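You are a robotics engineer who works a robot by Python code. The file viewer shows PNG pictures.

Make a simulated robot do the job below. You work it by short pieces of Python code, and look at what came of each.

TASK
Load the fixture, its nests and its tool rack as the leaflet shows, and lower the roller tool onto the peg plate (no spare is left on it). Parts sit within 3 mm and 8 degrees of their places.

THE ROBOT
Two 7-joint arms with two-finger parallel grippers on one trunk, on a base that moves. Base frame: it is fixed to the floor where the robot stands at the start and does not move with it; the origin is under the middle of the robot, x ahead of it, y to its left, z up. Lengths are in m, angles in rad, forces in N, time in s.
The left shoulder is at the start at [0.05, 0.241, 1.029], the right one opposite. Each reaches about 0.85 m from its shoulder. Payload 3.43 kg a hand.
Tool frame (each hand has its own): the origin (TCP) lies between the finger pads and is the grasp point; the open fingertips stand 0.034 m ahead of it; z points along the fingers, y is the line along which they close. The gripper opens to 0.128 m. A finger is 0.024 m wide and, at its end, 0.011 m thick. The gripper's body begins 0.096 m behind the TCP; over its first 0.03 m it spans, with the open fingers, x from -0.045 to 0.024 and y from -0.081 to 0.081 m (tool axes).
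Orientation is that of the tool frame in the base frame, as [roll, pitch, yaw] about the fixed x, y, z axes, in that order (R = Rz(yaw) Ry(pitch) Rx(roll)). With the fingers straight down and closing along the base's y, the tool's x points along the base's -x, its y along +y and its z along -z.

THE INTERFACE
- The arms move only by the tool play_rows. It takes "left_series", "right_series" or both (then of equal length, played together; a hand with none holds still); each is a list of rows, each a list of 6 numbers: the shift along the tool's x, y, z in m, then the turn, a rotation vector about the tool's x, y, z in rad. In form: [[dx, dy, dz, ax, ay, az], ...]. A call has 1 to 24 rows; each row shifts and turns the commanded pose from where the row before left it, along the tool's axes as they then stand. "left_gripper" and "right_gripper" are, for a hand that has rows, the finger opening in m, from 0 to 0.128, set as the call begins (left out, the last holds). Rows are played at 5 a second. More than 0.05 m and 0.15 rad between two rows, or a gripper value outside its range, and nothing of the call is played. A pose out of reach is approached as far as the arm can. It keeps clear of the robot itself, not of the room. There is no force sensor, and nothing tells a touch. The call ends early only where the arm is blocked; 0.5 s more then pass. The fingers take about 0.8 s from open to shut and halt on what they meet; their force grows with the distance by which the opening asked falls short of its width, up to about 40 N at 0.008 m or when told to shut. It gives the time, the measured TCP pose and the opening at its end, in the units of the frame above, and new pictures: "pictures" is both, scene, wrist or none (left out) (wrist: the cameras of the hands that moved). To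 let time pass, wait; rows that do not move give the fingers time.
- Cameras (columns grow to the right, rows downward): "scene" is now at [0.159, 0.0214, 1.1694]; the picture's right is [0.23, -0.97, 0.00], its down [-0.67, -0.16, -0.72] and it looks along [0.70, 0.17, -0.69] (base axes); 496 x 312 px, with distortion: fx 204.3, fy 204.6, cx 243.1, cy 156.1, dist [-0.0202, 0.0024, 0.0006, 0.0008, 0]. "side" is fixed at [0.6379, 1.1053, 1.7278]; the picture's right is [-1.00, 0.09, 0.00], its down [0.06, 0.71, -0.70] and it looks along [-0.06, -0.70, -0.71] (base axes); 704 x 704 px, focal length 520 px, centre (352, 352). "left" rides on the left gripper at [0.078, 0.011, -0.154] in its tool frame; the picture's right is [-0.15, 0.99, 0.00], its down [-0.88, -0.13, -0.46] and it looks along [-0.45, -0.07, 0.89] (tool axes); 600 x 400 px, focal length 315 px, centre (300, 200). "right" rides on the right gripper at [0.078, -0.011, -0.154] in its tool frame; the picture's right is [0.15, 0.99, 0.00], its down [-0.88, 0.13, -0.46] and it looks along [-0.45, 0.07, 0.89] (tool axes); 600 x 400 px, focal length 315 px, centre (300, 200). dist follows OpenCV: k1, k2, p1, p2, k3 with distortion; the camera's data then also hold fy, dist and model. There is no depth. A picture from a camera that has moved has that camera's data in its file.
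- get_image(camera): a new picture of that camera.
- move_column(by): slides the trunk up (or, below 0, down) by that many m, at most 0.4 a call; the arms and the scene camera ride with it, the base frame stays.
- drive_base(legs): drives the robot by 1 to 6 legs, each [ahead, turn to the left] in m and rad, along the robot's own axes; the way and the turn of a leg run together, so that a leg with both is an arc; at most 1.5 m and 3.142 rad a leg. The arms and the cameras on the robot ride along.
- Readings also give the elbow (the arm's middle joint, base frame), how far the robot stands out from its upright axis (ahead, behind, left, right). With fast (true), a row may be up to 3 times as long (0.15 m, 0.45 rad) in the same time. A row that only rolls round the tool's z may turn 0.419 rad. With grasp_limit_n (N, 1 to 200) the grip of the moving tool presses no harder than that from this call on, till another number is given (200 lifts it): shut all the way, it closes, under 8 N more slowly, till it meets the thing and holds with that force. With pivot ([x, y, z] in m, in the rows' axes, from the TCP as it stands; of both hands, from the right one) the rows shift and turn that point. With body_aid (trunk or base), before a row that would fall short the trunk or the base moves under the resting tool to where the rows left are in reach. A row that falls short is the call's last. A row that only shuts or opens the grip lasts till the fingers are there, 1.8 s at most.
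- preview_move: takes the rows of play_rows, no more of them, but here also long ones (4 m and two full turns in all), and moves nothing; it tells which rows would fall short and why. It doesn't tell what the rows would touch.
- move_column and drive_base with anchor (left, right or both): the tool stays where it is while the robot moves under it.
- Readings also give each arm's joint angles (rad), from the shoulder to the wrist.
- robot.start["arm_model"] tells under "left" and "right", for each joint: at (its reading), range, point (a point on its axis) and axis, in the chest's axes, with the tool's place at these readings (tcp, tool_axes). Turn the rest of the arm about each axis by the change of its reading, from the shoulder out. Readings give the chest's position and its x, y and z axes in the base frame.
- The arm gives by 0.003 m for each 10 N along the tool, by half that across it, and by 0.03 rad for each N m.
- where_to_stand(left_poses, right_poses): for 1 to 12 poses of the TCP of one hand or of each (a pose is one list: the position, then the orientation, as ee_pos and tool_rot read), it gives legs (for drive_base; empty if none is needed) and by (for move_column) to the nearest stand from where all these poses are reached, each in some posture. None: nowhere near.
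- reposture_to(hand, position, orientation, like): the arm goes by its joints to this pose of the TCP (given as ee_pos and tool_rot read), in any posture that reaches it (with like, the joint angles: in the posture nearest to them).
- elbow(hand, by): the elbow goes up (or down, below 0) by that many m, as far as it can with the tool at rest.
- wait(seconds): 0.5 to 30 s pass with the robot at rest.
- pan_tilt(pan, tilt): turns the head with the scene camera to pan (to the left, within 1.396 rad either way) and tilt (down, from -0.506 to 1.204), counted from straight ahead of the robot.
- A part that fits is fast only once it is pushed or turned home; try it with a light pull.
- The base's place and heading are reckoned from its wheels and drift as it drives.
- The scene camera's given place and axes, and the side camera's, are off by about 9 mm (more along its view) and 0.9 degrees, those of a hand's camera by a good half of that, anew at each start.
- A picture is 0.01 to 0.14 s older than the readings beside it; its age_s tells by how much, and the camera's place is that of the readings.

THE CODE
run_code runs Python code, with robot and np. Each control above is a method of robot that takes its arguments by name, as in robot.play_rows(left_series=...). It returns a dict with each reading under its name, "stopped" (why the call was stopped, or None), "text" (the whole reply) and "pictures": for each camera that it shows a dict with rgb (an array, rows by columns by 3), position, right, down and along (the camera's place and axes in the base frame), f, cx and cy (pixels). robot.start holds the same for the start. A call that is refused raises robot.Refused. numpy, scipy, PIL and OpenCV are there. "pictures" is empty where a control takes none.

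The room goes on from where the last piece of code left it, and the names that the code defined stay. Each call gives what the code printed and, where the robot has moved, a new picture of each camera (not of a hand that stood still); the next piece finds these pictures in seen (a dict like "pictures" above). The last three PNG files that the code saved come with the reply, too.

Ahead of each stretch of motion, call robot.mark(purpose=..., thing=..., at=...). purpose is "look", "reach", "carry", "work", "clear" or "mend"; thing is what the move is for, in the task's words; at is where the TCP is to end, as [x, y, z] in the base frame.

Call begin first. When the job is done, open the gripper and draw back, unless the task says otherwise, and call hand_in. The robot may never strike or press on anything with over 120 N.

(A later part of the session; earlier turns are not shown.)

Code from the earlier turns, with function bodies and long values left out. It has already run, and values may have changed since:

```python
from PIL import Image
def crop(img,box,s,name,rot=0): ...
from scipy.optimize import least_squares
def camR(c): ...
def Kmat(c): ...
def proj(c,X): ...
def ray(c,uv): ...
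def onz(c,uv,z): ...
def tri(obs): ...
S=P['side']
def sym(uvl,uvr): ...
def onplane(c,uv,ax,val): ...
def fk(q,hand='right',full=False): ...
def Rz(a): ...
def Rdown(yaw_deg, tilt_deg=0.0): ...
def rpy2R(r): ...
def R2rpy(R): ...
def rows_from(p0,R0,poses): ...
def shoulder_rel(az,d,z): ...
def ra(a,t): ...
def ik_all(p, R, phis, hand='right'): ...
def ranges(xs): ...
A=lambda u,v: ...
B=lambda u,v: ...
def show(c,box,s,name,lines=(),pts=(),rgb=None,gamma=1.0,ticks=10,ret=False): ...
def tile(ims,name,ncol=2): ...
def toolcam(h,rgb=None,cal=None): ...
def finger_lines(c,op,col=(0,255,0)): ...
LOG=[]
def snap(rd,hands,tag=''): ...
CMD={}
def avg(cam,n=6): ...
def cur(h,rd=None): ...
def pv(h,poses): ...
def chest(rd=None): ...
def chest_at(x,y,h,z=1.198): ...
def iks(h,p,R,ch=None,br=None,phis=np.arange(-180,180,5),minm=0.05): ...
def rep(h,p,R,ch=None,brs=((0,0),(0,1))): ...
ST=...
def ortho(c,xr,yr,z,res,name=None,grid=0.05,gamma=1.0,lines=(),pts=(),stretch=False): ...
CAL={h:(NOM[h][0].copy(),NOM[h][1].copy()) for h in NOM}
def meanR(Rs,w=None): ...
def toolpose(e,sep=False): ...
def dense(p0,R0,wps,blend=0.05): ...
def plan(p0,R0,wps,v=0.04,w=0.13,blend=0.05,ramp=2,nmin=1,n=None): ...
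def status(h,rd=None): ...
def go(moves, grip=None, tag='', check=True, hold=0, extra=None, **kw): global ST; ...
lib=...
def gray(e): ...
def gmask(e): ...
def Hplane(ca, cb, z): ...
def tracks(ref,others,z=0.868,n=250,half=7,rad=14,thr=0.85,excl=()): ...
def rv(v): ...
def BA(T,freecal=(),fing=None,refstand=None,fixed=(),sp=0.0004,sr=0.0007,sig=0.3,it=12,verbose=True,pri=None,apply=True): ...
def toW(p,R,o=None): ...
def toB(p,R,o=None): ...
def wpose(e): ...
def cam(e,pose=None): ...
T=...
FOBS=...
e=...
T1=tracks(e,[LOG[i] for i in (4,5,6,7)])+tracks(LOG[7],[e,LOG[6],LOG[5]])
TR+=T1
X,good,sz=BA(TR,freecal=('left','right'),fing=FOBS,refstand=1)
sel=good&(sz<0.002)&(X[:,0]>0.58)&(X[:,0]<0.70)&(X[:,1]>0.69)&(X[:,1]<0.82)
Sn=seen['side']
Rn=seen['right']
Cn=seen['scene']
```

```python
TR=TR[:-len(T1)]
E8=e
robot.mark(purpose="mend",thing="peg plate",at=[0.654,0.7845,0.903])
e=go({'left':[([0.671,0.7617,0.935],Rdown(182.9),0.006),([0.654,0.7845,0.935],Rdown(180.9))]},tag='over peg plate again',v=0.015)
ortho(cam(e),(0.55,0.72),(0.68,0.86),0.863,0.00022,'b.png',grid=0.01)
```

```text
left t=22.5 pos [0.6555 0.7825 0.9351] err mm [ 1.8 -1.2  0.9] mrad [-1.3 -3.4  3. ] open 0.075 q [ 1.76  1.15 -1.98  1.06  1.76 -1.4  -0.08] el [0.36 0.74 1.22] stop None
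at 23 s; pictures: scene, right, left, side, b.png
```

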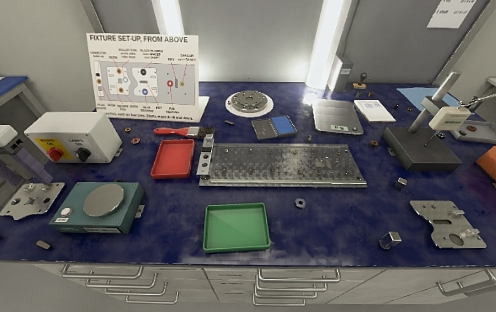

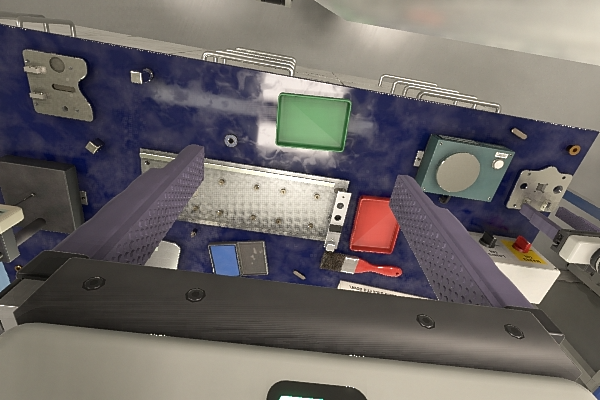

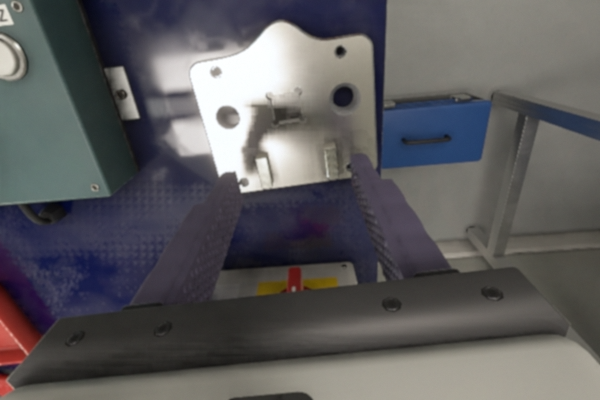

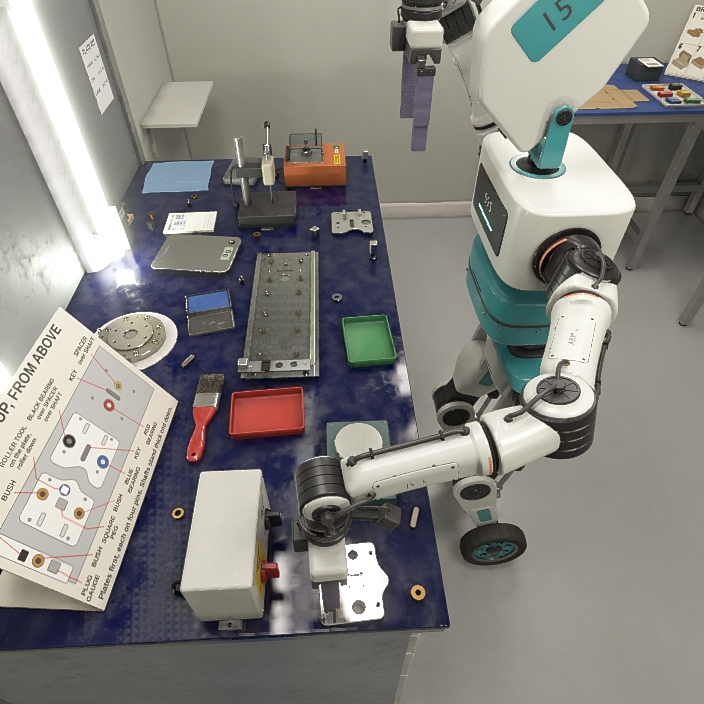

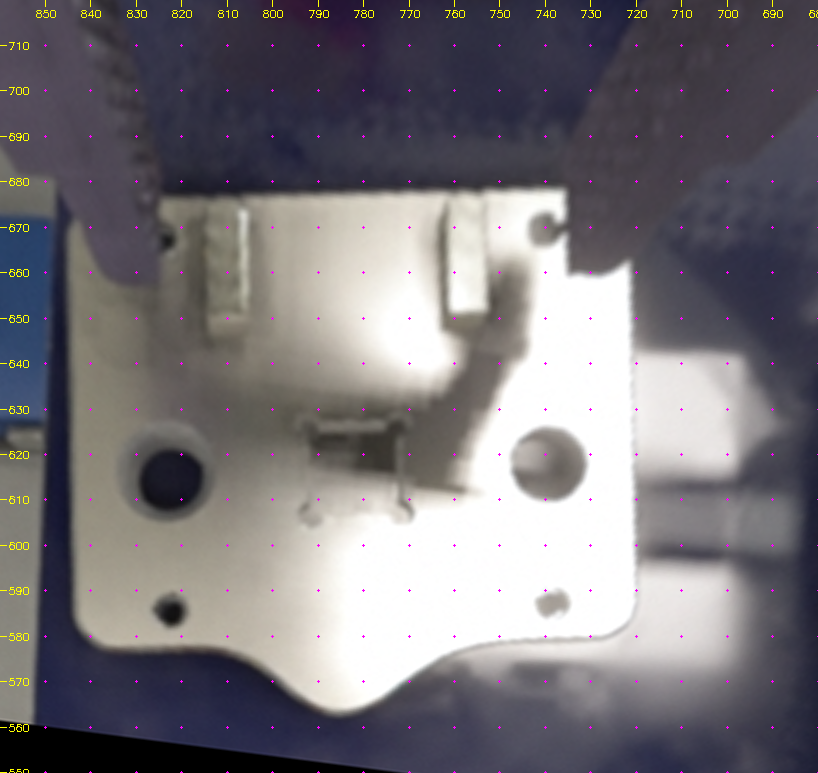

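```python
from scipy.ndimage import map_coordinates,gaussian_filter1d
def samp(c,P,ch=None):
    uv=proj(c,P)-0.5;im=np.asarray(c['rgb'],np.float32)
    if ch is None: return np.stack([map_coordinates(im[...,k],[uv[...,1],uv[...,0]],order=3,mode='nearest') for k in range(3)],-1)
    return map_coordinates(im@np.array(ch,np.float32),[uv[...,1],uv[...,0]],order=3,mode='nearest')
def circ(cx,cy,z,r,n=60,a0=0,a1=360):
    a=np.radians(np.linspace(a0,a1,n));return np.c_[cx+r*np.cos(a),cy+r*np.sin(a),np.full(n,z)]
def fitcirc(c,xy,z,r,w=0.0015,sign=0,fixr=False,arcs=None,ch=None,it=3,n=72,minfrac=0.15,ret=False):
    # sign=+1: brighter outside; -1: darker outside; 0: any colour change
    x,y=xy[:2];a=np.linspace(0,2*np.pi,n,endpoint=False)
    if arcs: a=np.concatenate([np.radians(np.arange(a0,a1+.1,360/n)) for a0,a1 in arcs])
    for k in range(it):
        d=np.linspace(-w,w,41)
        P_=np.stack([x+(r+d)[None]*np.cos(a)[:,None],y+(r+d)[None]*np.sin(a)[:,None],np.full((len(a),41),z)],-1)
        v=samp(c,P_,ch if ch is not None else ((.3,.5,.2) if sign else None))
        g=np.gradient(gaussian_filter1d(v,1.5,axis=1,mode='nearest'),axis=1)
        g=np.linalg.norm(g,axis=-1) if g.ndim==3 else (g*sign if sign else abs(g))
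        pk=(g[:,1:-1]>=g[:,:-2])&(g[:,1:-1]>=g[:,2:]);gg=np.where(pk,g[:,1:-1],0)*np.exp(-.5*(d[1:-1]/w)**2)
        j=gg.argmax(1)+1;i=np.arange(len(a));s=gg.max(1)
        den=g[i,j-1]+g[i,j+1]-2*g[i,j];dd=d[j]+(d[1]-d[0])*np.where(den<0,(g[i,j-1]-g[i,j+1])/(2*den-1e-9),0)
        ok=s>minfrac*np.percentile(s,80);E_=np.c_[x+(r+dd)*np.cos(a),y+(r+dd)*np.sin(a)][ok]
        f=lambda p:(np.hypot(E_[:,0]-p[0],E_[:,1]-p[1])-(r if fixr else p[2]))*1000
        o=least_squares(f,[x,y,r],loss='cauchy',f_scale=0.2,x_scale=1e-3);x,y=o.x[:2];r=r if fixr else o.x[2]
    out=np.array([x,y,r,np.median(abs(o.fun))/1000])
    return (out,E_) if ret else out
E9=e
PL_EX=[(0.64,0.77,0.11)]
T1=tracks(E9,[LOG[i] for i in (4,5,6,7,8)],excl=PL_EX)+tracks(E8,[LOG[i] for i in (4,5,6,7,9)],excl=PL_EX)+tracks(LOG[7],[E8,E9,LOG[6],LOG[5]],excl=PL_EX)
TR+=T1
X,good,sz=BA(TR,freecal=('left','right'),fing=FOBS,refstand=1,verbose=2)
old=[(0.685,0.802),(0.689,0.7188),(0.604,0.7975),(0.608,0.7155),(0.6335,0.7995),(0.6385,0.717)]
new=[(0.669,0.8245),(0.670,0.7405),(0.5865,0.8233),(0.588,0.7393),(0.617,0.824),(0.618,0.740)]
rr=[.0037]*4+[.0107,.0082]
ims=[]
for i,H_ in [(6,old),(7,old),(8,new),(9,new)]:
    c=cam(LOG[i]);F=np.array([fitcirc(c,p,0.864,r_,w=0.002,sign=1) for p,r_ in zip(H_,rr)])
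    print(i,c['position'],'\n',np.round(F*1000,2).T);print(' spacing',[round(1000*np.hypot(*(F[a,:2]-F[b,:2])),2) for a,b in [(0,1),(2,3),(4,5),(0,2),(1,3)]])
    m=F[:4,:2].mean(0)
    ims.append(ortho(c,(m[0]-.055,m[0]+.055),(m[1]-.065,m[1]+.065),0.864,0.00022,grid=0,lines=[(circ(f[0],f[1],0,f[2]),(255,0,0)) for f in F]))
tile(ims,'a.png')
```

```text
BA: 10 imgs 601 pts, median res 0.18 px, inliers 77%
left mount [ 3.59  3.59 -1.28 -1.61 -4.03  1.83] sd [0.64 0.26 1.36 0.99 1.23 1.19]
right mount [ 2.    0.38 -3.58  5.8   2.33 -0.82] sd [0.64 0.3  1.34 1.05 1.51 1.19]
finger [-1.0597 -0.4652  0.0066]
stand 0 [-0.21 -3.37 -8.13] [0.6  0.54 0.65]
0 109 [-0.3 -0.2 -0.5 -0.4  0.7 -0. ]
1 73 [ 0.2 -0.2  0.  -0.1 -0.4 -0.7]
2 203 [ 0.4  0.2 -0.1 -0.3 -0.6  0.5]
3 114 [-0.3  0.2 -0.   0.3  0.4  0.3]
4 260 [ 0.1  0.4  0.1  0.6 -0.1 -0.7]
5 286 [ 0.1 -0.2  0.  -0.2  0.   0.2]
6 224 [ 0.5  0.1  0.4 -0.  -0.4  0.5]
7 194 [-0.4  0.1 -0.1  0.1  0.5  0. ]
8 52 [-0.2 -0.5  0.3 -0.5  0.1 -0.6]
9 57 [-0.1 -0.  -0.2  0.3 -0.3  0.3]
6 [0.5688 0.765  1.2346] 
 [[685.45 689.63 604.7  607.65 634.68 638.71]
 [802.09 718.62 798.72 715.84 800.08 716.92]
 [  3.03   3.28   3.19   2.01  10.58   7.91]
 [  0.08   0.14   0.12   0.1    0.11   0.12]]
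 spacing [np.float64(83.57), np.float64(82.94), np.float64(83.26), np.float64(80.82), np.float64(82.02)]
7 [0.5914 0.7695 1.1404] 
 [[685.61 690.09 604.31 608.83 634.39 638.66]
 [802.12 718.75 798.6  715.83 799.96 716.55]
 [  3.05   3.47   3.4    3.12  10.78   8.11]
 [  0.08   0.17   0.14   0.42   0.11   0.09]]
 spacing [np.float64(83.48), np.float64(82.9), np.float64(83.52), np.float64(81.38), np.float64(81.32)]
8 [0.5902 0.7646 1.0721] 
 [[668.64 669.64 586.76 587.51 617.16 618.31]
 [824.22 740.68 823.16 738.67 824.01 740.06]
 [  3.06   3.82   3.65   3.27  10.97   8.11]
 [  0.14   0.07   0.1    0.21   0.07   0.06]]
 spacing [np.float64(83.54), np.float64(84.49), np.float64(83.96), np.float64(81.89), np.float64(82.15)]
9 [0.5731 0.7972 1.0905] 
 [[667.48 668.85 585.77 587.15 614.94 617.64]
 [824.19 740.57 822.29 738.66 825.08 739.61]
 [  3.2    3.62   3.42   3.61   8.94   8.17]
 [  0.18   0.06   0.2    0.15   0.5    0.07]]
 spacing [np.float64(83.63), np.float64(83.65), np.float64(85.51), np.float64(81.73), np.float64(81.72)]
at 23 s; pictures: a.png
```

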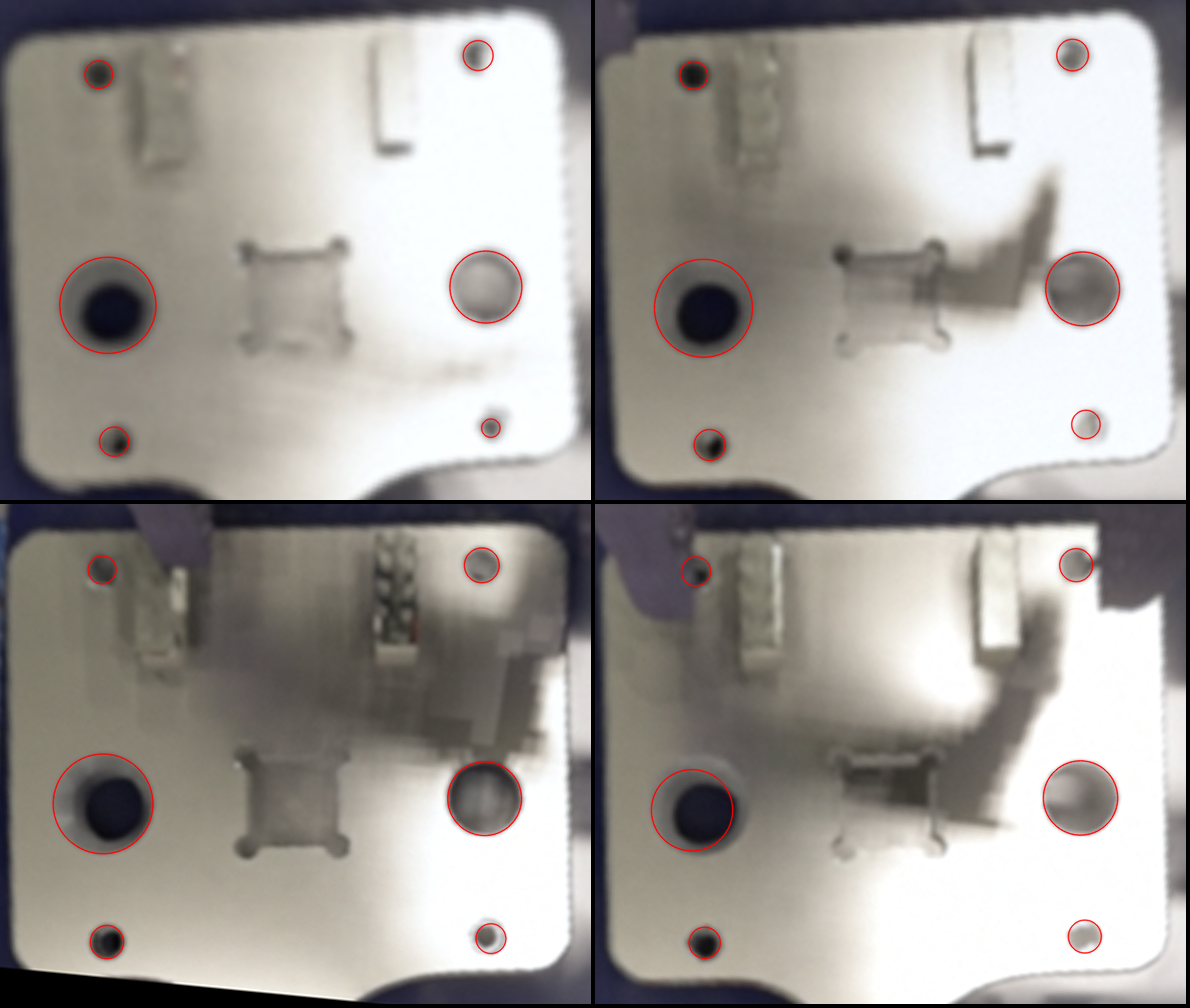

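```python
def undist(T,f,k1):
    o=[]
    for t in T:
        d={}
        for i,uv in t.items():
            n=(uv-[300,200])/f;n=n*(1-k1*(n@n));d[i]=n*314.6+[300,200]
        o.append(d)
    return o
lib=lib.replace("good=np.ones(len(T),bool)","global COST;COST=(np.log1p((rn/cs)**2).sum()*cs**2/sig**2,(r0**2).sum());good=np.ones(len(T),bool)");exec(lib)
sel=good&(sz<0.002)&(X[:,0]>0.58)&(X[:,0]<0.70)&(X[:,1]>0.69)&(X[:,1]<0.82)
for f,k1 in [(314.6,0),(311,0),(318,0),(314.6,0.01),(314.6,-0.01)]:
    X2,g2,s2=BA(undist(TR,f,k1),freecal=('left','right'),refstand=1,apply=False,verbose=0)
    print(f,k1,np.round(COST,1),np.median(X2[sel][:,2]))
for ids in [(4,6,7,8,9),(0,2,4,6,7,8,9),(1,3,5)]:
    T2=[{i:u for i,u in t.items() if i in ids} for t in TR];k=np.array([len(t)>=2 for t in T2]);T2=[t for t in T2 if len(t)>=2]
    X2,g2,s2=BA(T2,freecal=(LOG[ids[0]]['hand'],),fing=FOBS,refstand=1,apply=False,verbose=1)
    print(ids,np.median((X2-X[k])[g2&good[k]],0)*1000,np.median(X2[sel[k]][:,2]))
```

```text
314.6 0 [3782.6   26.8] 0.8617838787482608
311 0 [3815.    38.3] 0.8622959393884516
318 0 [3760.    26.2] 0.8613088566125308
314.6 0.01 [3806.    30.7] 0.8611189043254697
314.6 -0.01 [3824.3   37.2] 0.8625907145257051
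BA: 5 imgs 270 pts, median res 0.16 px, inliers 82%
left mount [ 3.58  3.28 -0.96 -3.03 -4.74  2.06] sd [0.8  0.38 1.7  1.4  1.7  1.99]
finger [-1.1412 -0.5343  0.0032]
(4, 6, 7, 8, 9) [ 0.1918  0.086  -0.5232] 0.8603298986973515
BA: 7 imgs 383 pts, median res 0.17 px, inliers 79%
left mount [ 3.83  3.65 -1.92 -1.65 -3.99  2.36] sd [0.78 0.33 1.67 1.2  1.47 1.91]
finger [-0.8727 -0.4811 -0.0023]
stand 0 [-1.01 -4.39 -8.19] [1.04 0.95 1.15]
(0, 2, 4, 6, 7, 8, 9) [-0.3041 -0.0541  0.3128] 0.8617635111474236
BA: 3 imgs 107 pts, median res 0.11 px, inliers 85%
right mount [-0.02 -0.52 -1.09  1.88  6.66 -4.25] sd [1.23 0.76 2.56 3.01 3.35 2.67]
finger [-1.9625 -0.5542  0.0041]
stand 0 [ 0.68 -2.65 -9.64] [1.25 1.39 1.23]
(1, 3, 5) [-1.9597  2.8954  0.5947] 0.8681310107060732
at 23 s; pictures: none, as the robot has not moved
```

```python
def last(h): return [e for e in LOG if e['hand']==h][-1]
def resync(h,pose=None):
    # take the measured pose (base frame) as the commanded one, so that next rows are relative moves from where the hand truly is
    CMD[h]=toB(*(pose or wpose(last(h))))
def grip(h,w,tag='',**kw):
    global ST
    ST=robot.play_rows(**{h+'_series':[[0.]*6],h+'_gripper':float(w)},pictures='wrist',**kw)
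    e=snap(ST,[h],tag)[h];status(h);return e
resync('left')
robot.mark(purpose="reach",thing="peg plate",at=[0.654,0.785,0.9075])
e=go({'left':[([0.654,0.7849,0.9075],Rdown(180.9))]},tag='at peg plate',v=0.012)
if np.linalg.norm(toolpose(e)[0]-CMD['left'][0])<0.003:
    e=grip('left',0.0,'grip peg plate')
    show(cam(e),(170,0,430,220),4,'a.png',ticks=20)
```

```text
left t=24.0 pos [0.6533 0.7865 0.9085] err mm [-0.2  1.5  0.8] mrad [-0.2 -1.6 -4.8] open 0.075 q [ 1.68  1.14 -1.97  1.04  1.77 -1.34 -0.1 ] el [0.36 0.73 1.21] stop None
left t=25.2 pos [0.6536 0.7862 0.9087] err mm [-0.2  1.4  0.8] mrad [ 0.5 -0.3 -4. ] open 0.0575 q [ 1.68  1.14 -1.97  1.04  1.77 -1.34 -0.1 ] el [0.36 0.73 1.21] stop None
at 25 s; pictures: scene, left, side, a.png
```

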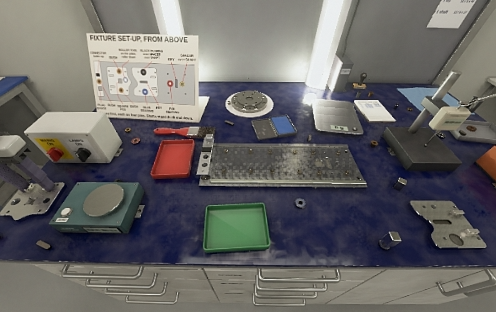

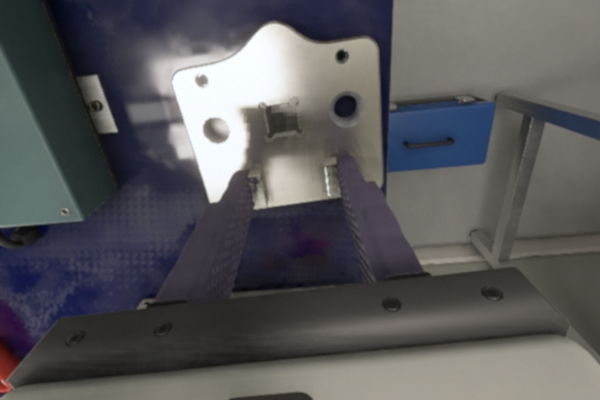

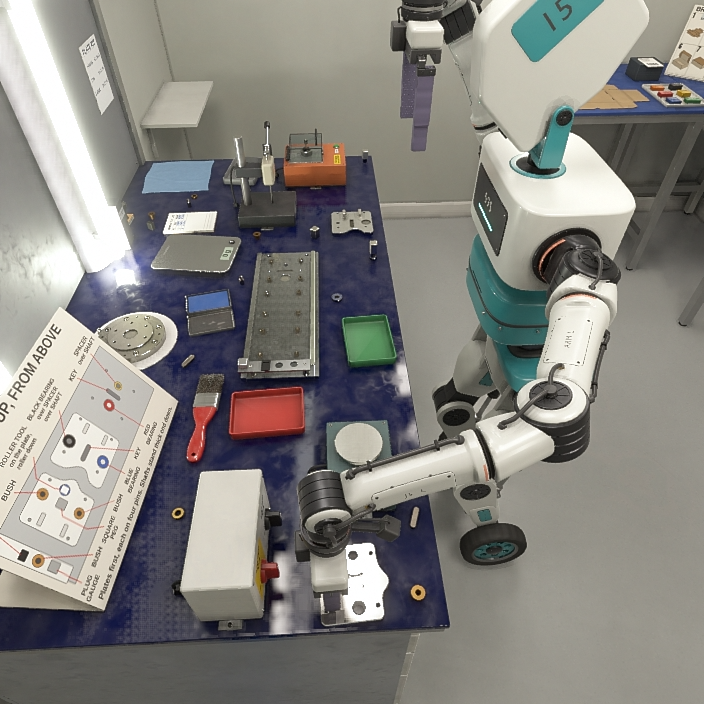

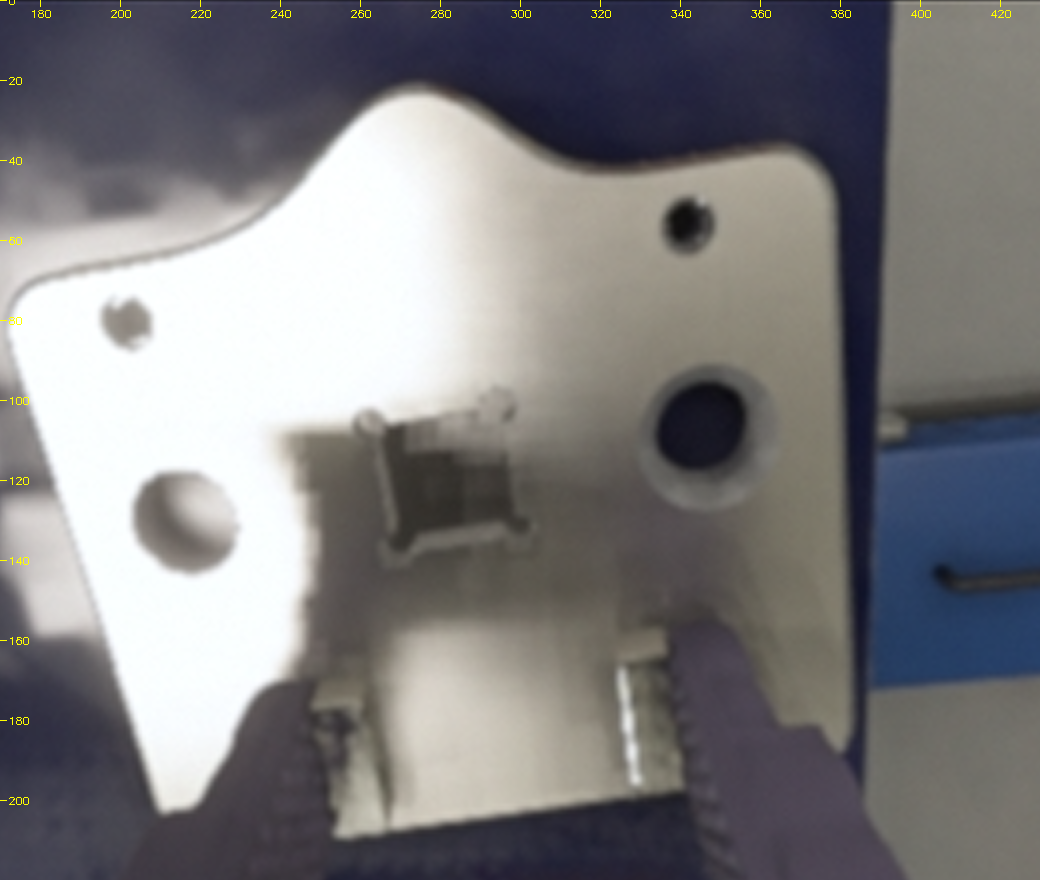

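```python
E_grip1=e
robot.mark(purpose="look",thing="fixture pins and nests, on the way to the bearing plate",at=[0.745,0.05,1.04])
CMD['right']=toolpose(LOG[5])
e=go({'right':[([0.745,0.05,1.04],Rdown(182))]},tag='over fixture',v=0.045)
ortho(cam(e),(0.62,0.83),(-0.18,0.34),0.872,0.0003,'a.png',grid=0.02)
```

```text
right t=28.3 pos [0.7447 0.049  1.0427] err mm [-0.5 -0.8  2.4] mrad [-3.4  1.8 -3.2] open 0.1281 q [ 1.92  0.3  -2.    1.   -1.12  1.49 -2.6 ] el [ 0.48 -0.1   1.29] stop None
at 28 s; pictures: scene, right, side, a.png
```

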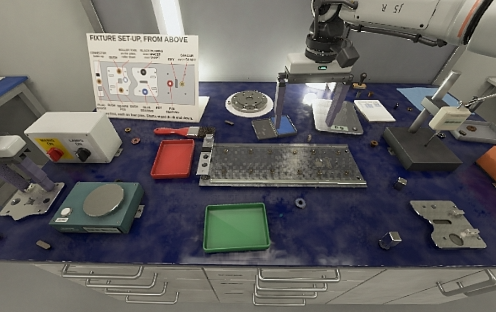

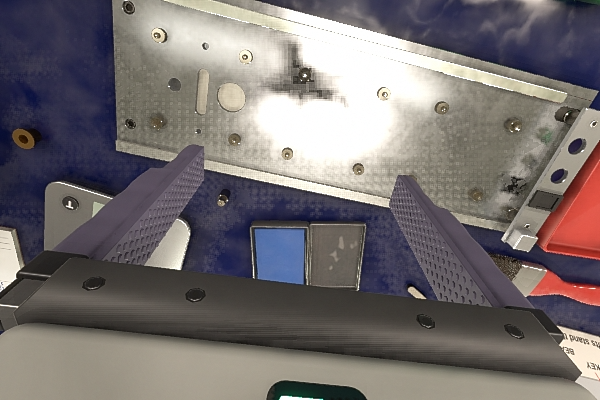

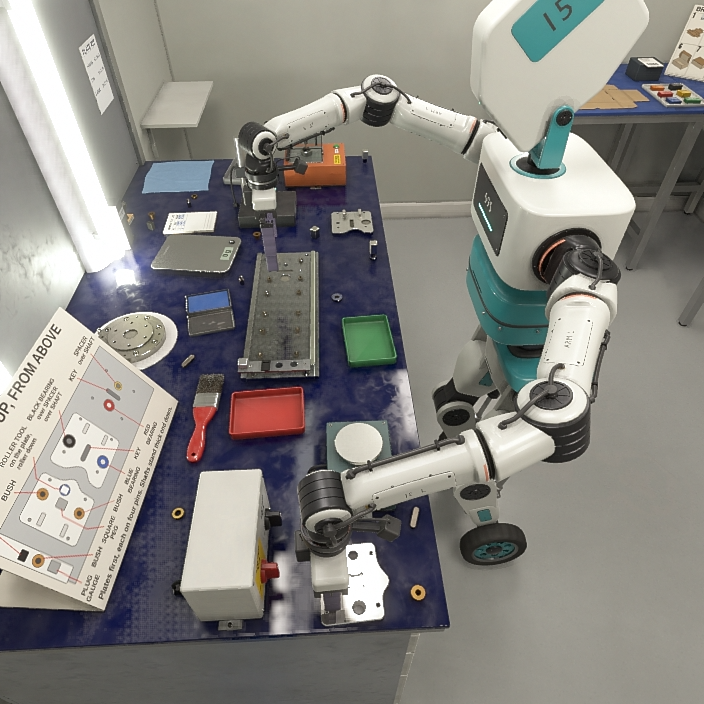

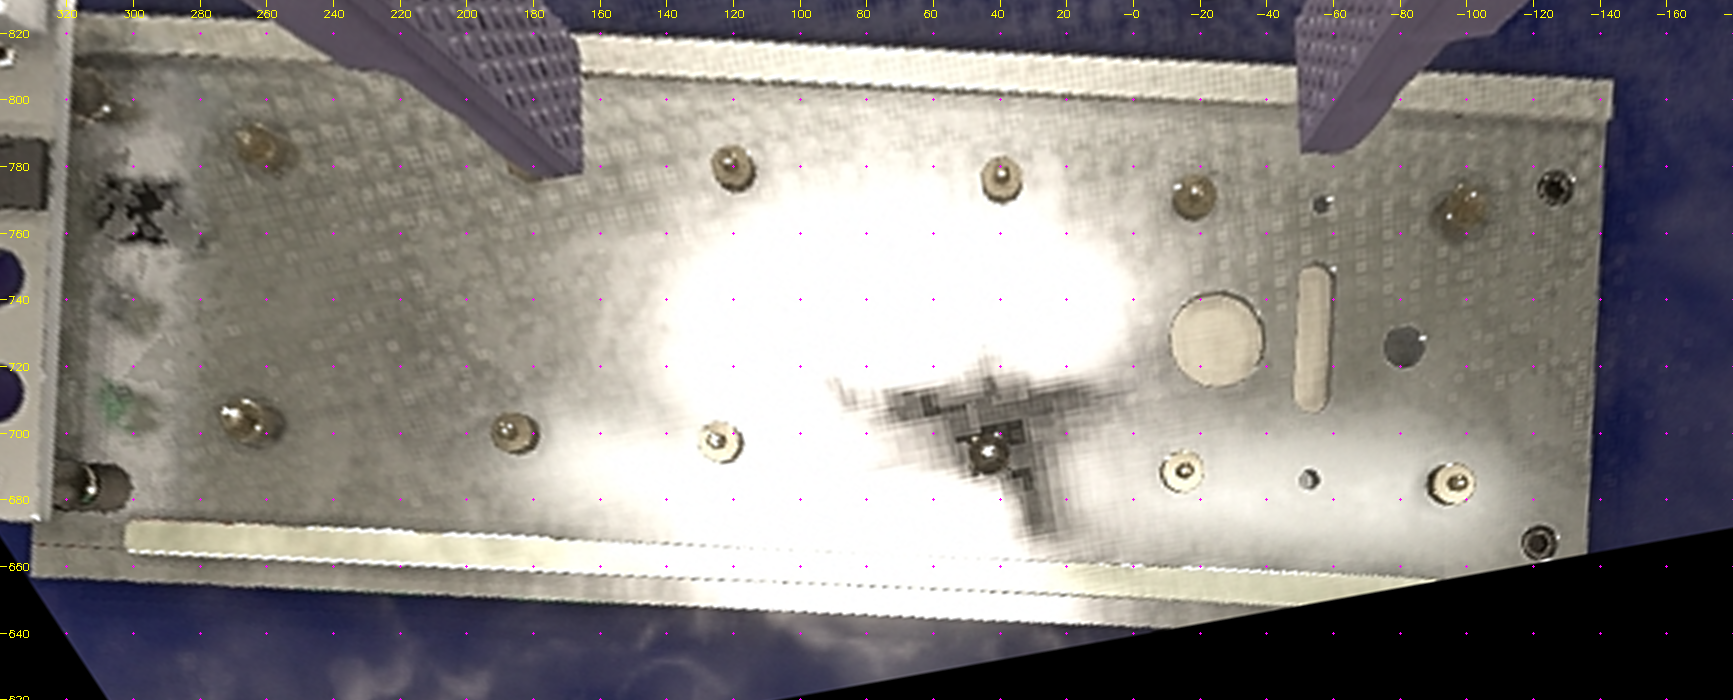

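```python
E_B=e
resync('right')
robot.mark(purpose="reach",thing="bearing plate",at=[0.52,-0.31,0.908])
e1=go({'right':[([0.675,-0.04,1.02],Rdown(150))]},{'right':0.09},tag='way to bearing plate',v=0.045,ramp=1)
e=go({'right':[([0.522,-0.30,0.985],Rdown(90))]},tag='pre bearing plate',v=0.045,ramp=1)
ortho(cam(e),(0.44,0.60),(-0.35,-0.19),0.868,0.0002,'a.png',grid=0.01)
Image.fromarray(e1['rgb']).save('b.png')
```

```text
right t=30.1 pos [ 0.6749 -0.0389  1.0224] err mm [-0.2  1.3  2.4] mrad [ 4.8 -2.9  0.3] open 0.0898 q [ 2.06  0.66 -2.14  1.47 -1.16  1.37 -1.98] el [ 0.43 -0.2   1.31] stop None
right t=33.1 pos [ 0.5254 -0.2996  0.9827] err mm [ 3.1  0.2 -2.3] mrad [ 7.9 -3.1  3.9] open 0.0898 q [ 2.13  1.52 -2.09  1.7  -1.53  1.6  -1.43] el [ 0.22 -0.33  1.21] stop None
at 33 s; pictures: scene, right, side, a.png, b.png
```

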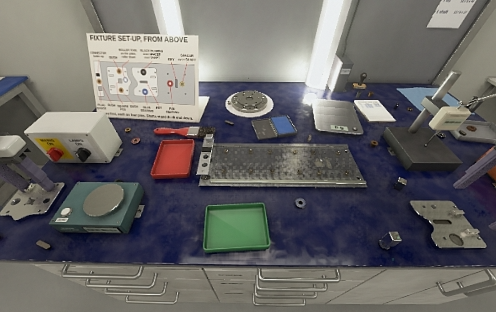

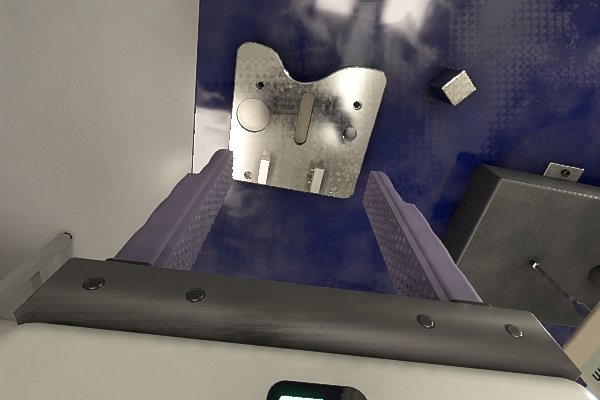

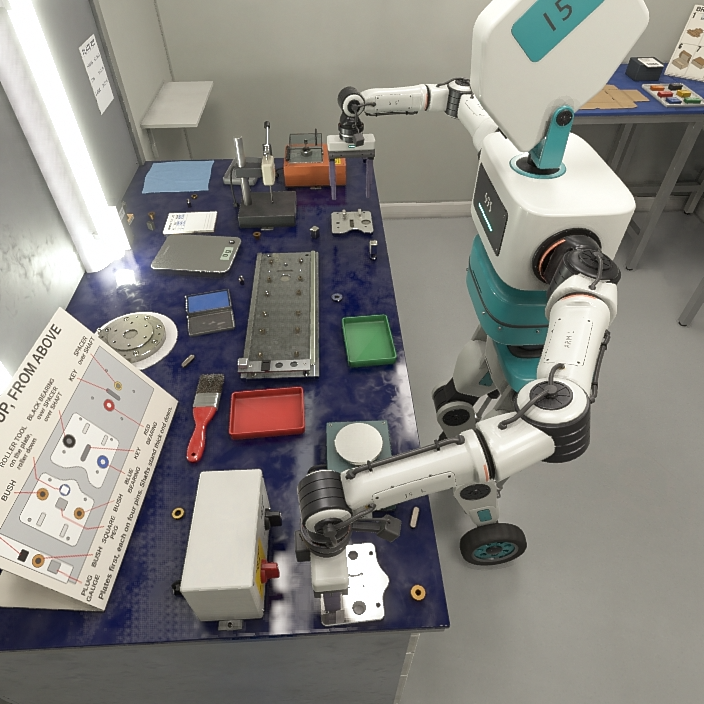

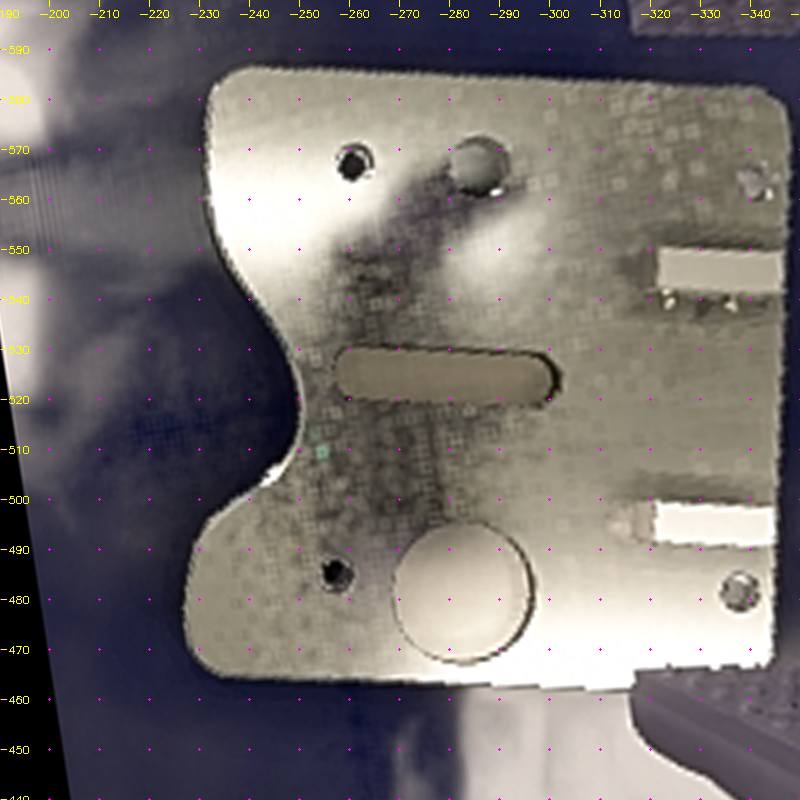

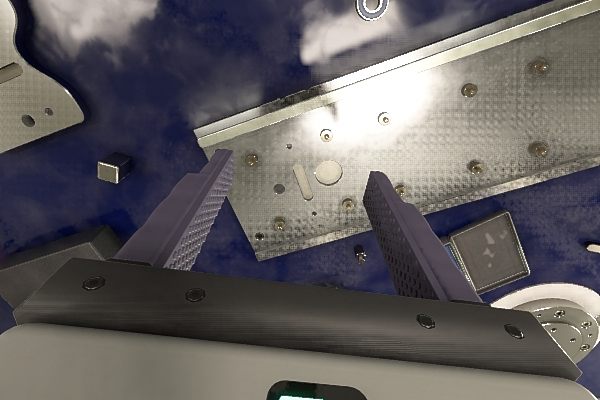

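```python
print([(x['id'],x['hand'],x['tag']) for x in LOG])
E13,E14=LOG[13],LOG[14]
Rset=[LOG[i] for i in (5,12,13,14)]
T1=[]
for ref in Rset: T1+=tracks(ref,Rset+[LOG[4],LOG[3]],n=400,excl=PL_EX)
TR+=T1
X,good,sz=BA(TR,freecal=('left','right'),fing=FOBS,refstand=1,verbose=2)
def zs(X,good,sz,xr,yr,lim=0.002):
    s=good&(sz<lim)&(X[:,0]>xr[0])&(X[:,0]<xr[1])&(X[:,1]>yr[0])&(X[:,1]<yr[1]);return np.round(np.sort(X[s][:,2])*1000,1)
print('bearing plate',zs(X,good,sz,(0.46,0.59),(-0.35,-0.22)))
print('peg plate',zs(X,good,sz,(0.58,0.7),(0.69,0.82)))
print('fixture',zs(X,good,sz,(0.675,0.79),(-0.13,0.28),0.0008))
tc=toolcam('right',E14['rgb'],CAL)
tile([show(tc,(205,140,255,195),9,None,gamma=0.8),show(tc,(350,160,400,215),9,None,gamma=0.8)],'a.png')
```

```text
[(0, 'left', 'start'), (1, 'right', 'start'), (2, 'left', 'raised'), (3, 'right', 'raised'), (4, 'left', 'stand1'), (5, 'right', 'stand1'), (6, 'left', 'above peg plate'), (7, 'left', 'pre peg plate'), (8, 'left', 'at peg plate'), (9, 'left', 'over peg plate again'), (10, 'left', 'at peg plate'), (11, 'left', 'grip peg plate'), (12, 'right', 'over fixture'), (13, 'right', 'way to bearing plate'), (14, 'right', 'pre bearing plate')]
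BA: 13 imgs 993 pts, median res 0.17 px, inliers 76%
left mount [ 5.17  3.62 -4.44 -1.85 -4.77 -0.08] sd [0.48 0.22 0.98 0.77 0.99 0.64]
right mount [ 3.45 -0.16 -6.11  5.16  1.02 -3.09] sd [0.42 0.26 0.88 0.76 0.83 0.63]
finger [-0.1413 -0.2679  0.0435]
stand 0 [ 0.92 -3.21 -8.  ] [0.42 0.41 0.59]
0 109 [-0.4 -0.2 -0.4 -0.4  0.8 -0.1]
1 73 [ 0.3 -0.1  0.1 -0.1 -0.6 -0.7]
2 203 [ 0.2  0.1 -0.2 -0.4 -0.4  0.5]
3 240 [-0.1  0.2 -0.3  0.5  0.7  0.1]
4 352 [ 0.2  0.4  0.1  0.8 -0.3 -0.5]
5 511 [ 0.3  0.2  0.5 -0.4 -0.6  0.1]
6 224 [ 0.5  0.2  0.4 -0.1 -0.5  0.5]
7 194 [-0.4  0.3  0.   0.1  0.5  0.1]
8 52 [-0.1 -0.3  0.4 -0.5  0.1 -0.5]
9 57 [-0.1 -0.1 -0.2  0.3 -0.3  0.4]
12 175 [-0.3 -0.6 -0.5 -0.5  0.2  0.5]
13 185 [-0.7 -0.5 -0.1  0.1  0.1  0.1]
14 77 [ 0.5  0.3  0.2  0.2 -0.3 -0.1]
bearing plate [865.9 866.4 868.4 868.4 868.6 868.9 869.  869.1 869.2 869.4 869.8 870.2 870.5 870.6 870.7 870.7 870.8 871.  873.8 873.9 878.5 878.7 879.5 880.5
 884.3 890.4]
peg plate [861.3 863.5 863.8 864.6 865.  865.9 866.1 866.5 866.5 866.6 866.6 866.7 866.7 866.7 867.  867.  867.  867.  867.  867.1 867.2 867.3 867.3 867.4
 867.5 867.5 867.6 867.7 868.1 868.8 870.1]
fixture [869.4 872.9]
at 33 s; pictures: a.png
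```

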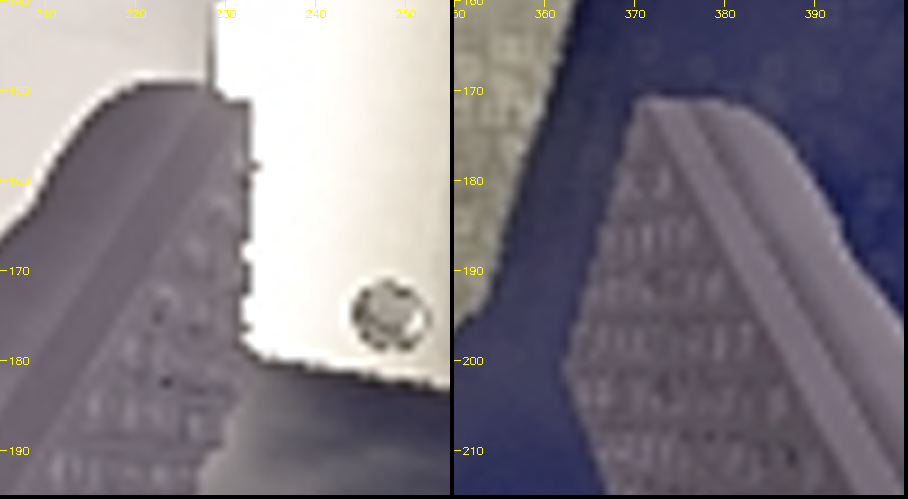

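```python
FOBS['right']+=[(0.0898,-1,1,(232.9,151.0)),(0.0898,1,1,(370.3,170.7)),(0.0898,1,-1,(362,201))]
lib=lib.replace("x[fo:]/[0.003,0.001,0.0002]","x[fo:]/[0.0003,0.001,0.0002]");exec(lib)
X,good,sz=BA(TR,freecal=('left','right'),fing=FOBS,refstand=1,verbose=1)
pin0=np.array([(0.7855,0.2595),(0.7825,0.1795),(0.7795,0.12),(0.7762,0.0395),(0.771,-0.018),(0.767,-0.098),(0.7035,0.2645),(0.7003,0.1855),(0.6975,0.124),(0.6943,0.0435),(0.6888,-0.0145),(0.685,-0.0953)])
ims=[]
for E_ in (E_B,E13):
    c=cam(E_)
    for k in (0,6,7,2,8,10):
        u=proj(c,[*pin0[k],0.874]);ims.append(show(c,(round(u[0])-12,round(u[1])-12,round(u[0])+12,round(u[1])+12),10,None,ticks=5))
tile(ims,'a.png',6)
ortho(cam(E_B),(0.64,0.84),(0.24,0.36),0.90,0.00025,'b.png',grid=0.01)
```

```text
BA: 13 imgs 993 pts, median res 0.17 px, inliers 76%
left mount [ 5.42  3.64 -4.98 -1.89 -4.88 -0.24] sd [0.39 0.22 0.74 0.77 0.99 0.62]
right mount [ 3.54 -0.09 -6.53  5.09  0.96 -3.21] sd [0.35 0.22 0.69 0.73 0.82 0.6 ]
finger [ 0.0822 -0.2928  0.0502]
stand 0 [ 1.   -3.21 -7.97] [0.41 0.41 0.59]
at 33 s; pictures: a.png, b.png
```

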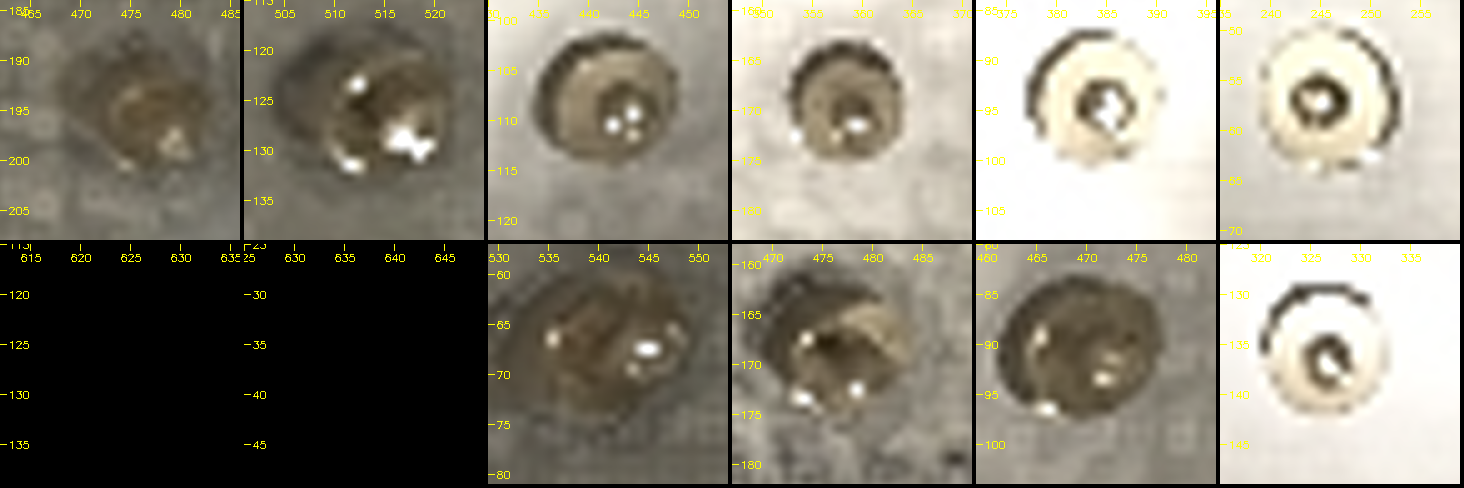

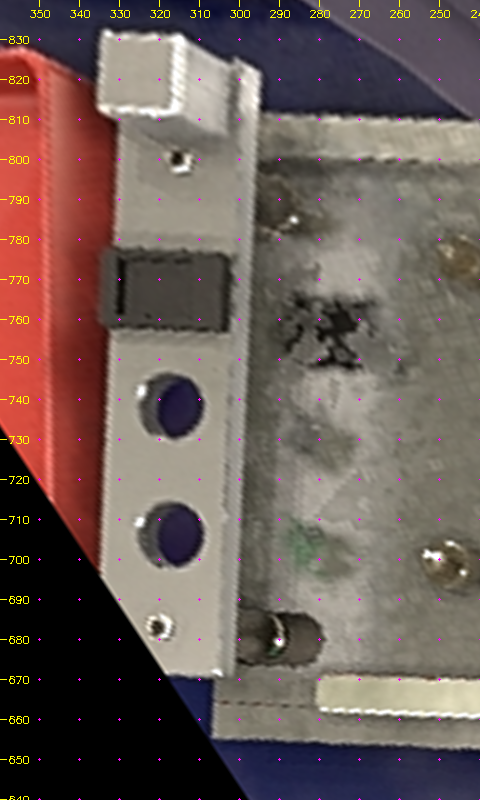

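```python
def tricirc(views,xy,z,r,**kw):
    # fit a level circle in several views; returns x,y,z,r and the per-view misfit
    for k in range(2):
        obs=[];rs=[]
        for c in views:
            f=fitcirc(c,xy,z,r,**kw);obs.append((c,proj(c,[f[0],f[1],z])));rs.append(f[2])
        Xo,res=tri(obs);xy=Xo[:2];z=Xo[2]
    return np.r_[Xo,np.mean(rs)],res
cB,c13,c5=cam(E_B),cam(E13),cam(LOG[5])
print('pocket',tricirc([cB,c13],(0.728,-0.025),0.872,0.014))
print('shaft hole',tricirc([cB,c13],(0.726,-0.081),0.872,0.006))
for k in (3,4,5,9,10,11,2,8,7): print(k,tricirc([cB,c13],pin0[k],0.875,0.0061,w=0.001,fixr=True))
ims=[]
for c in (cB,c13):
    for k in (0,6,7,2,8,3,9,10):
        ims.append(ortho(c,(pin0[k][0]-.011,pin0[k][0]+.011),(pin0[k][1]-.013,pin0[k][1]+.009),0.877,0.00012,grid=0.005,stretch=True))
tile(ims,'a.png',8)
```

```text
pocket (array([ 0.7277, -0.0269,  0.8701,  0.014 ]), [array([-0.3,  0.1]), array([ 0.2, -0.3])])
shaft hole (array([ 0.7259, -0.084 ,  0.8692,  0.0063]), [array([-0.,  0.]), array([ 0., -0.])])
3 (array([0.7741, 0.0396, 0.8775, 0.0061]), [array([ 0.6, -0.3]), array([-0.4,  0.5])])
4 (array([ 0.7698, -0.0193,  0.8759,  0.0061]), [array([ 0.1, -0. ]), array([-0. ,  0.1])])
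5 (array([ 0.7646, -0.097 ,  0.8808,  0.0061]), [array([-0.3,  0.1]), array([ 0.2, -0.2])])
9 (array([0.6922, 0.0423, 0.8761, 0.0061]), [array([-0.1,  0. ]), array([ 0.1, -0.1])])
10 (array([ 0.6879, -0.0159,  0.8742,  0.0061]), [array([ 0.1, -0. ]), array([-0.1,  0.1])])
11 (array([ 0.6839, -0.097 ,  0.8698,  0.0061]), [array([ 0., -0.]), array([-0.,  0.])])
2 (array([0.7785, 0.1199, 0.8748, 0.0061]), [array([ 0., -0.]), array([-0.,  0.])])
8 (array([0.6959, 0.1238, 0.8741, 0.0061]), [array([-0.,  0.]), array([ 0., -0.])])
7 (array([0.6983, 0.1847, 0.8765, 0.0061]), [array([-0.3,  0.1]), array([ 0.3, -0.2])])
at 33 s; pictures: a.png
```

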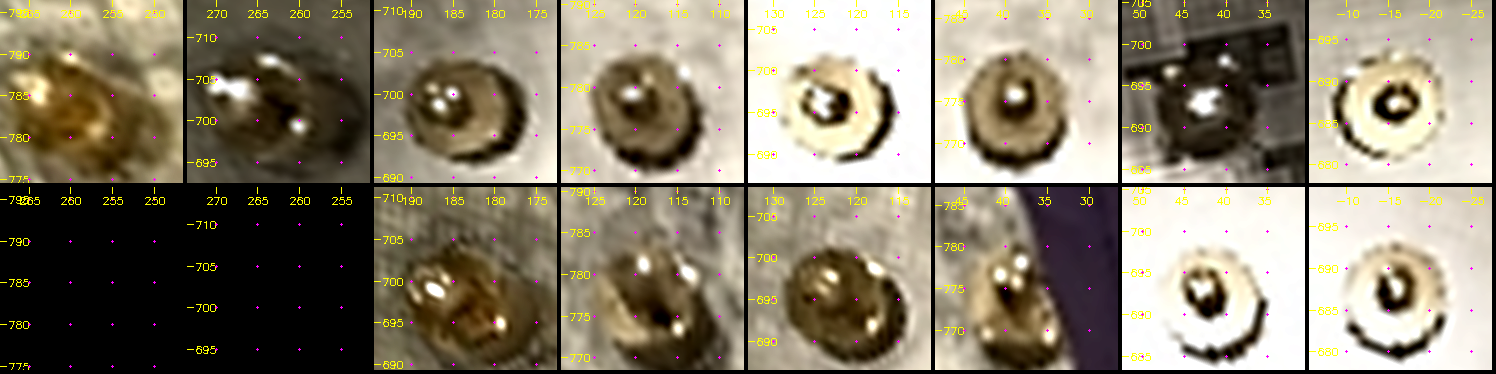

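```python
c=cam(E14)
F=np.array([fitcirc(c,p,0.869,r_,w=0.002) for p,r_ in [((0.5655,-0.2605),.0037),((0.4835,-0.257),.0037),((0.562,-0.341),.0037),((0.480,-0.3375),.0037),((0.480,-0.283),.014),((0.565,-0.286),.006)]])
print(np.round(F*1000,2))
ortho(c,(0.44,0.60),(-0.36,-0.21),0.869,0.0002,'a.png',grid=0.01,lines=[(circ(f[0],f[1],0,f[2]),(255,0,0)) for f in F])
ortho(c,(0.47,0.57),(-0.36,-0.29),0.8846,0.00015,'b.png',grid=0.005)
```

```text
[[ 568.28 -259.72    3.79    0.12]
 [ 484.51 -256.34    3.12    0.22]
 [ 563.83 -340.97    2.72    0.34]
 [ 481.64 -337.64    3.99    0.11]
 [ 481.32 -281.93   14.28    0.17]
 [ 567.5  -284.88    6.15    0.12]]
at 33 s; pictures: a.png, b.png
```

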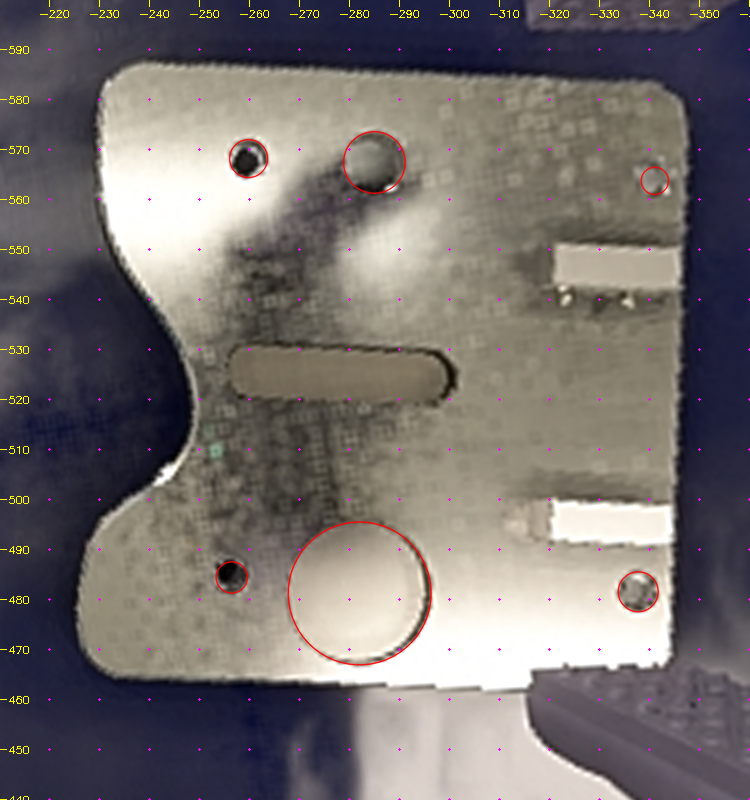

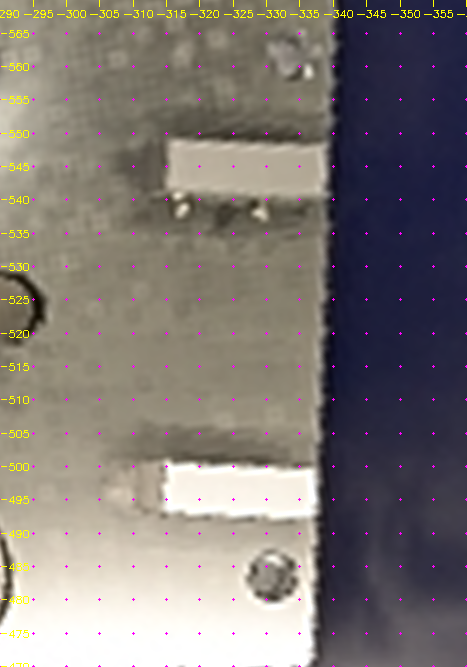

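```python
resync('right')
e=go({'right':[([0.5205,-0.3255,0.935],Rdown(87.7))]},{'right':0.078},tag='over bearing plate',v=0.025)
ortho(cam(e),(0.44,0.60),(-0.36,-0.21),0.869,0.0002,'a.png',grid=0.01,lines=[(circ(f[0],f[1],0,f[2]),(255,0,0)) for f in F])
```

```text
right t=34.5 pos [ 0.521  -0.3251  0.9367] err mm [0.1 0.5 2. ] mrad [-4.9  2.2 -4.6] open 0.0783 q [ 2.04  1.54 -2.13  1.64 -1.57  1.48 -1.45] el [ 0.22 -0.33  1.2 ] stop None
at 34 s; pictures: scene, right, side, a.png
```

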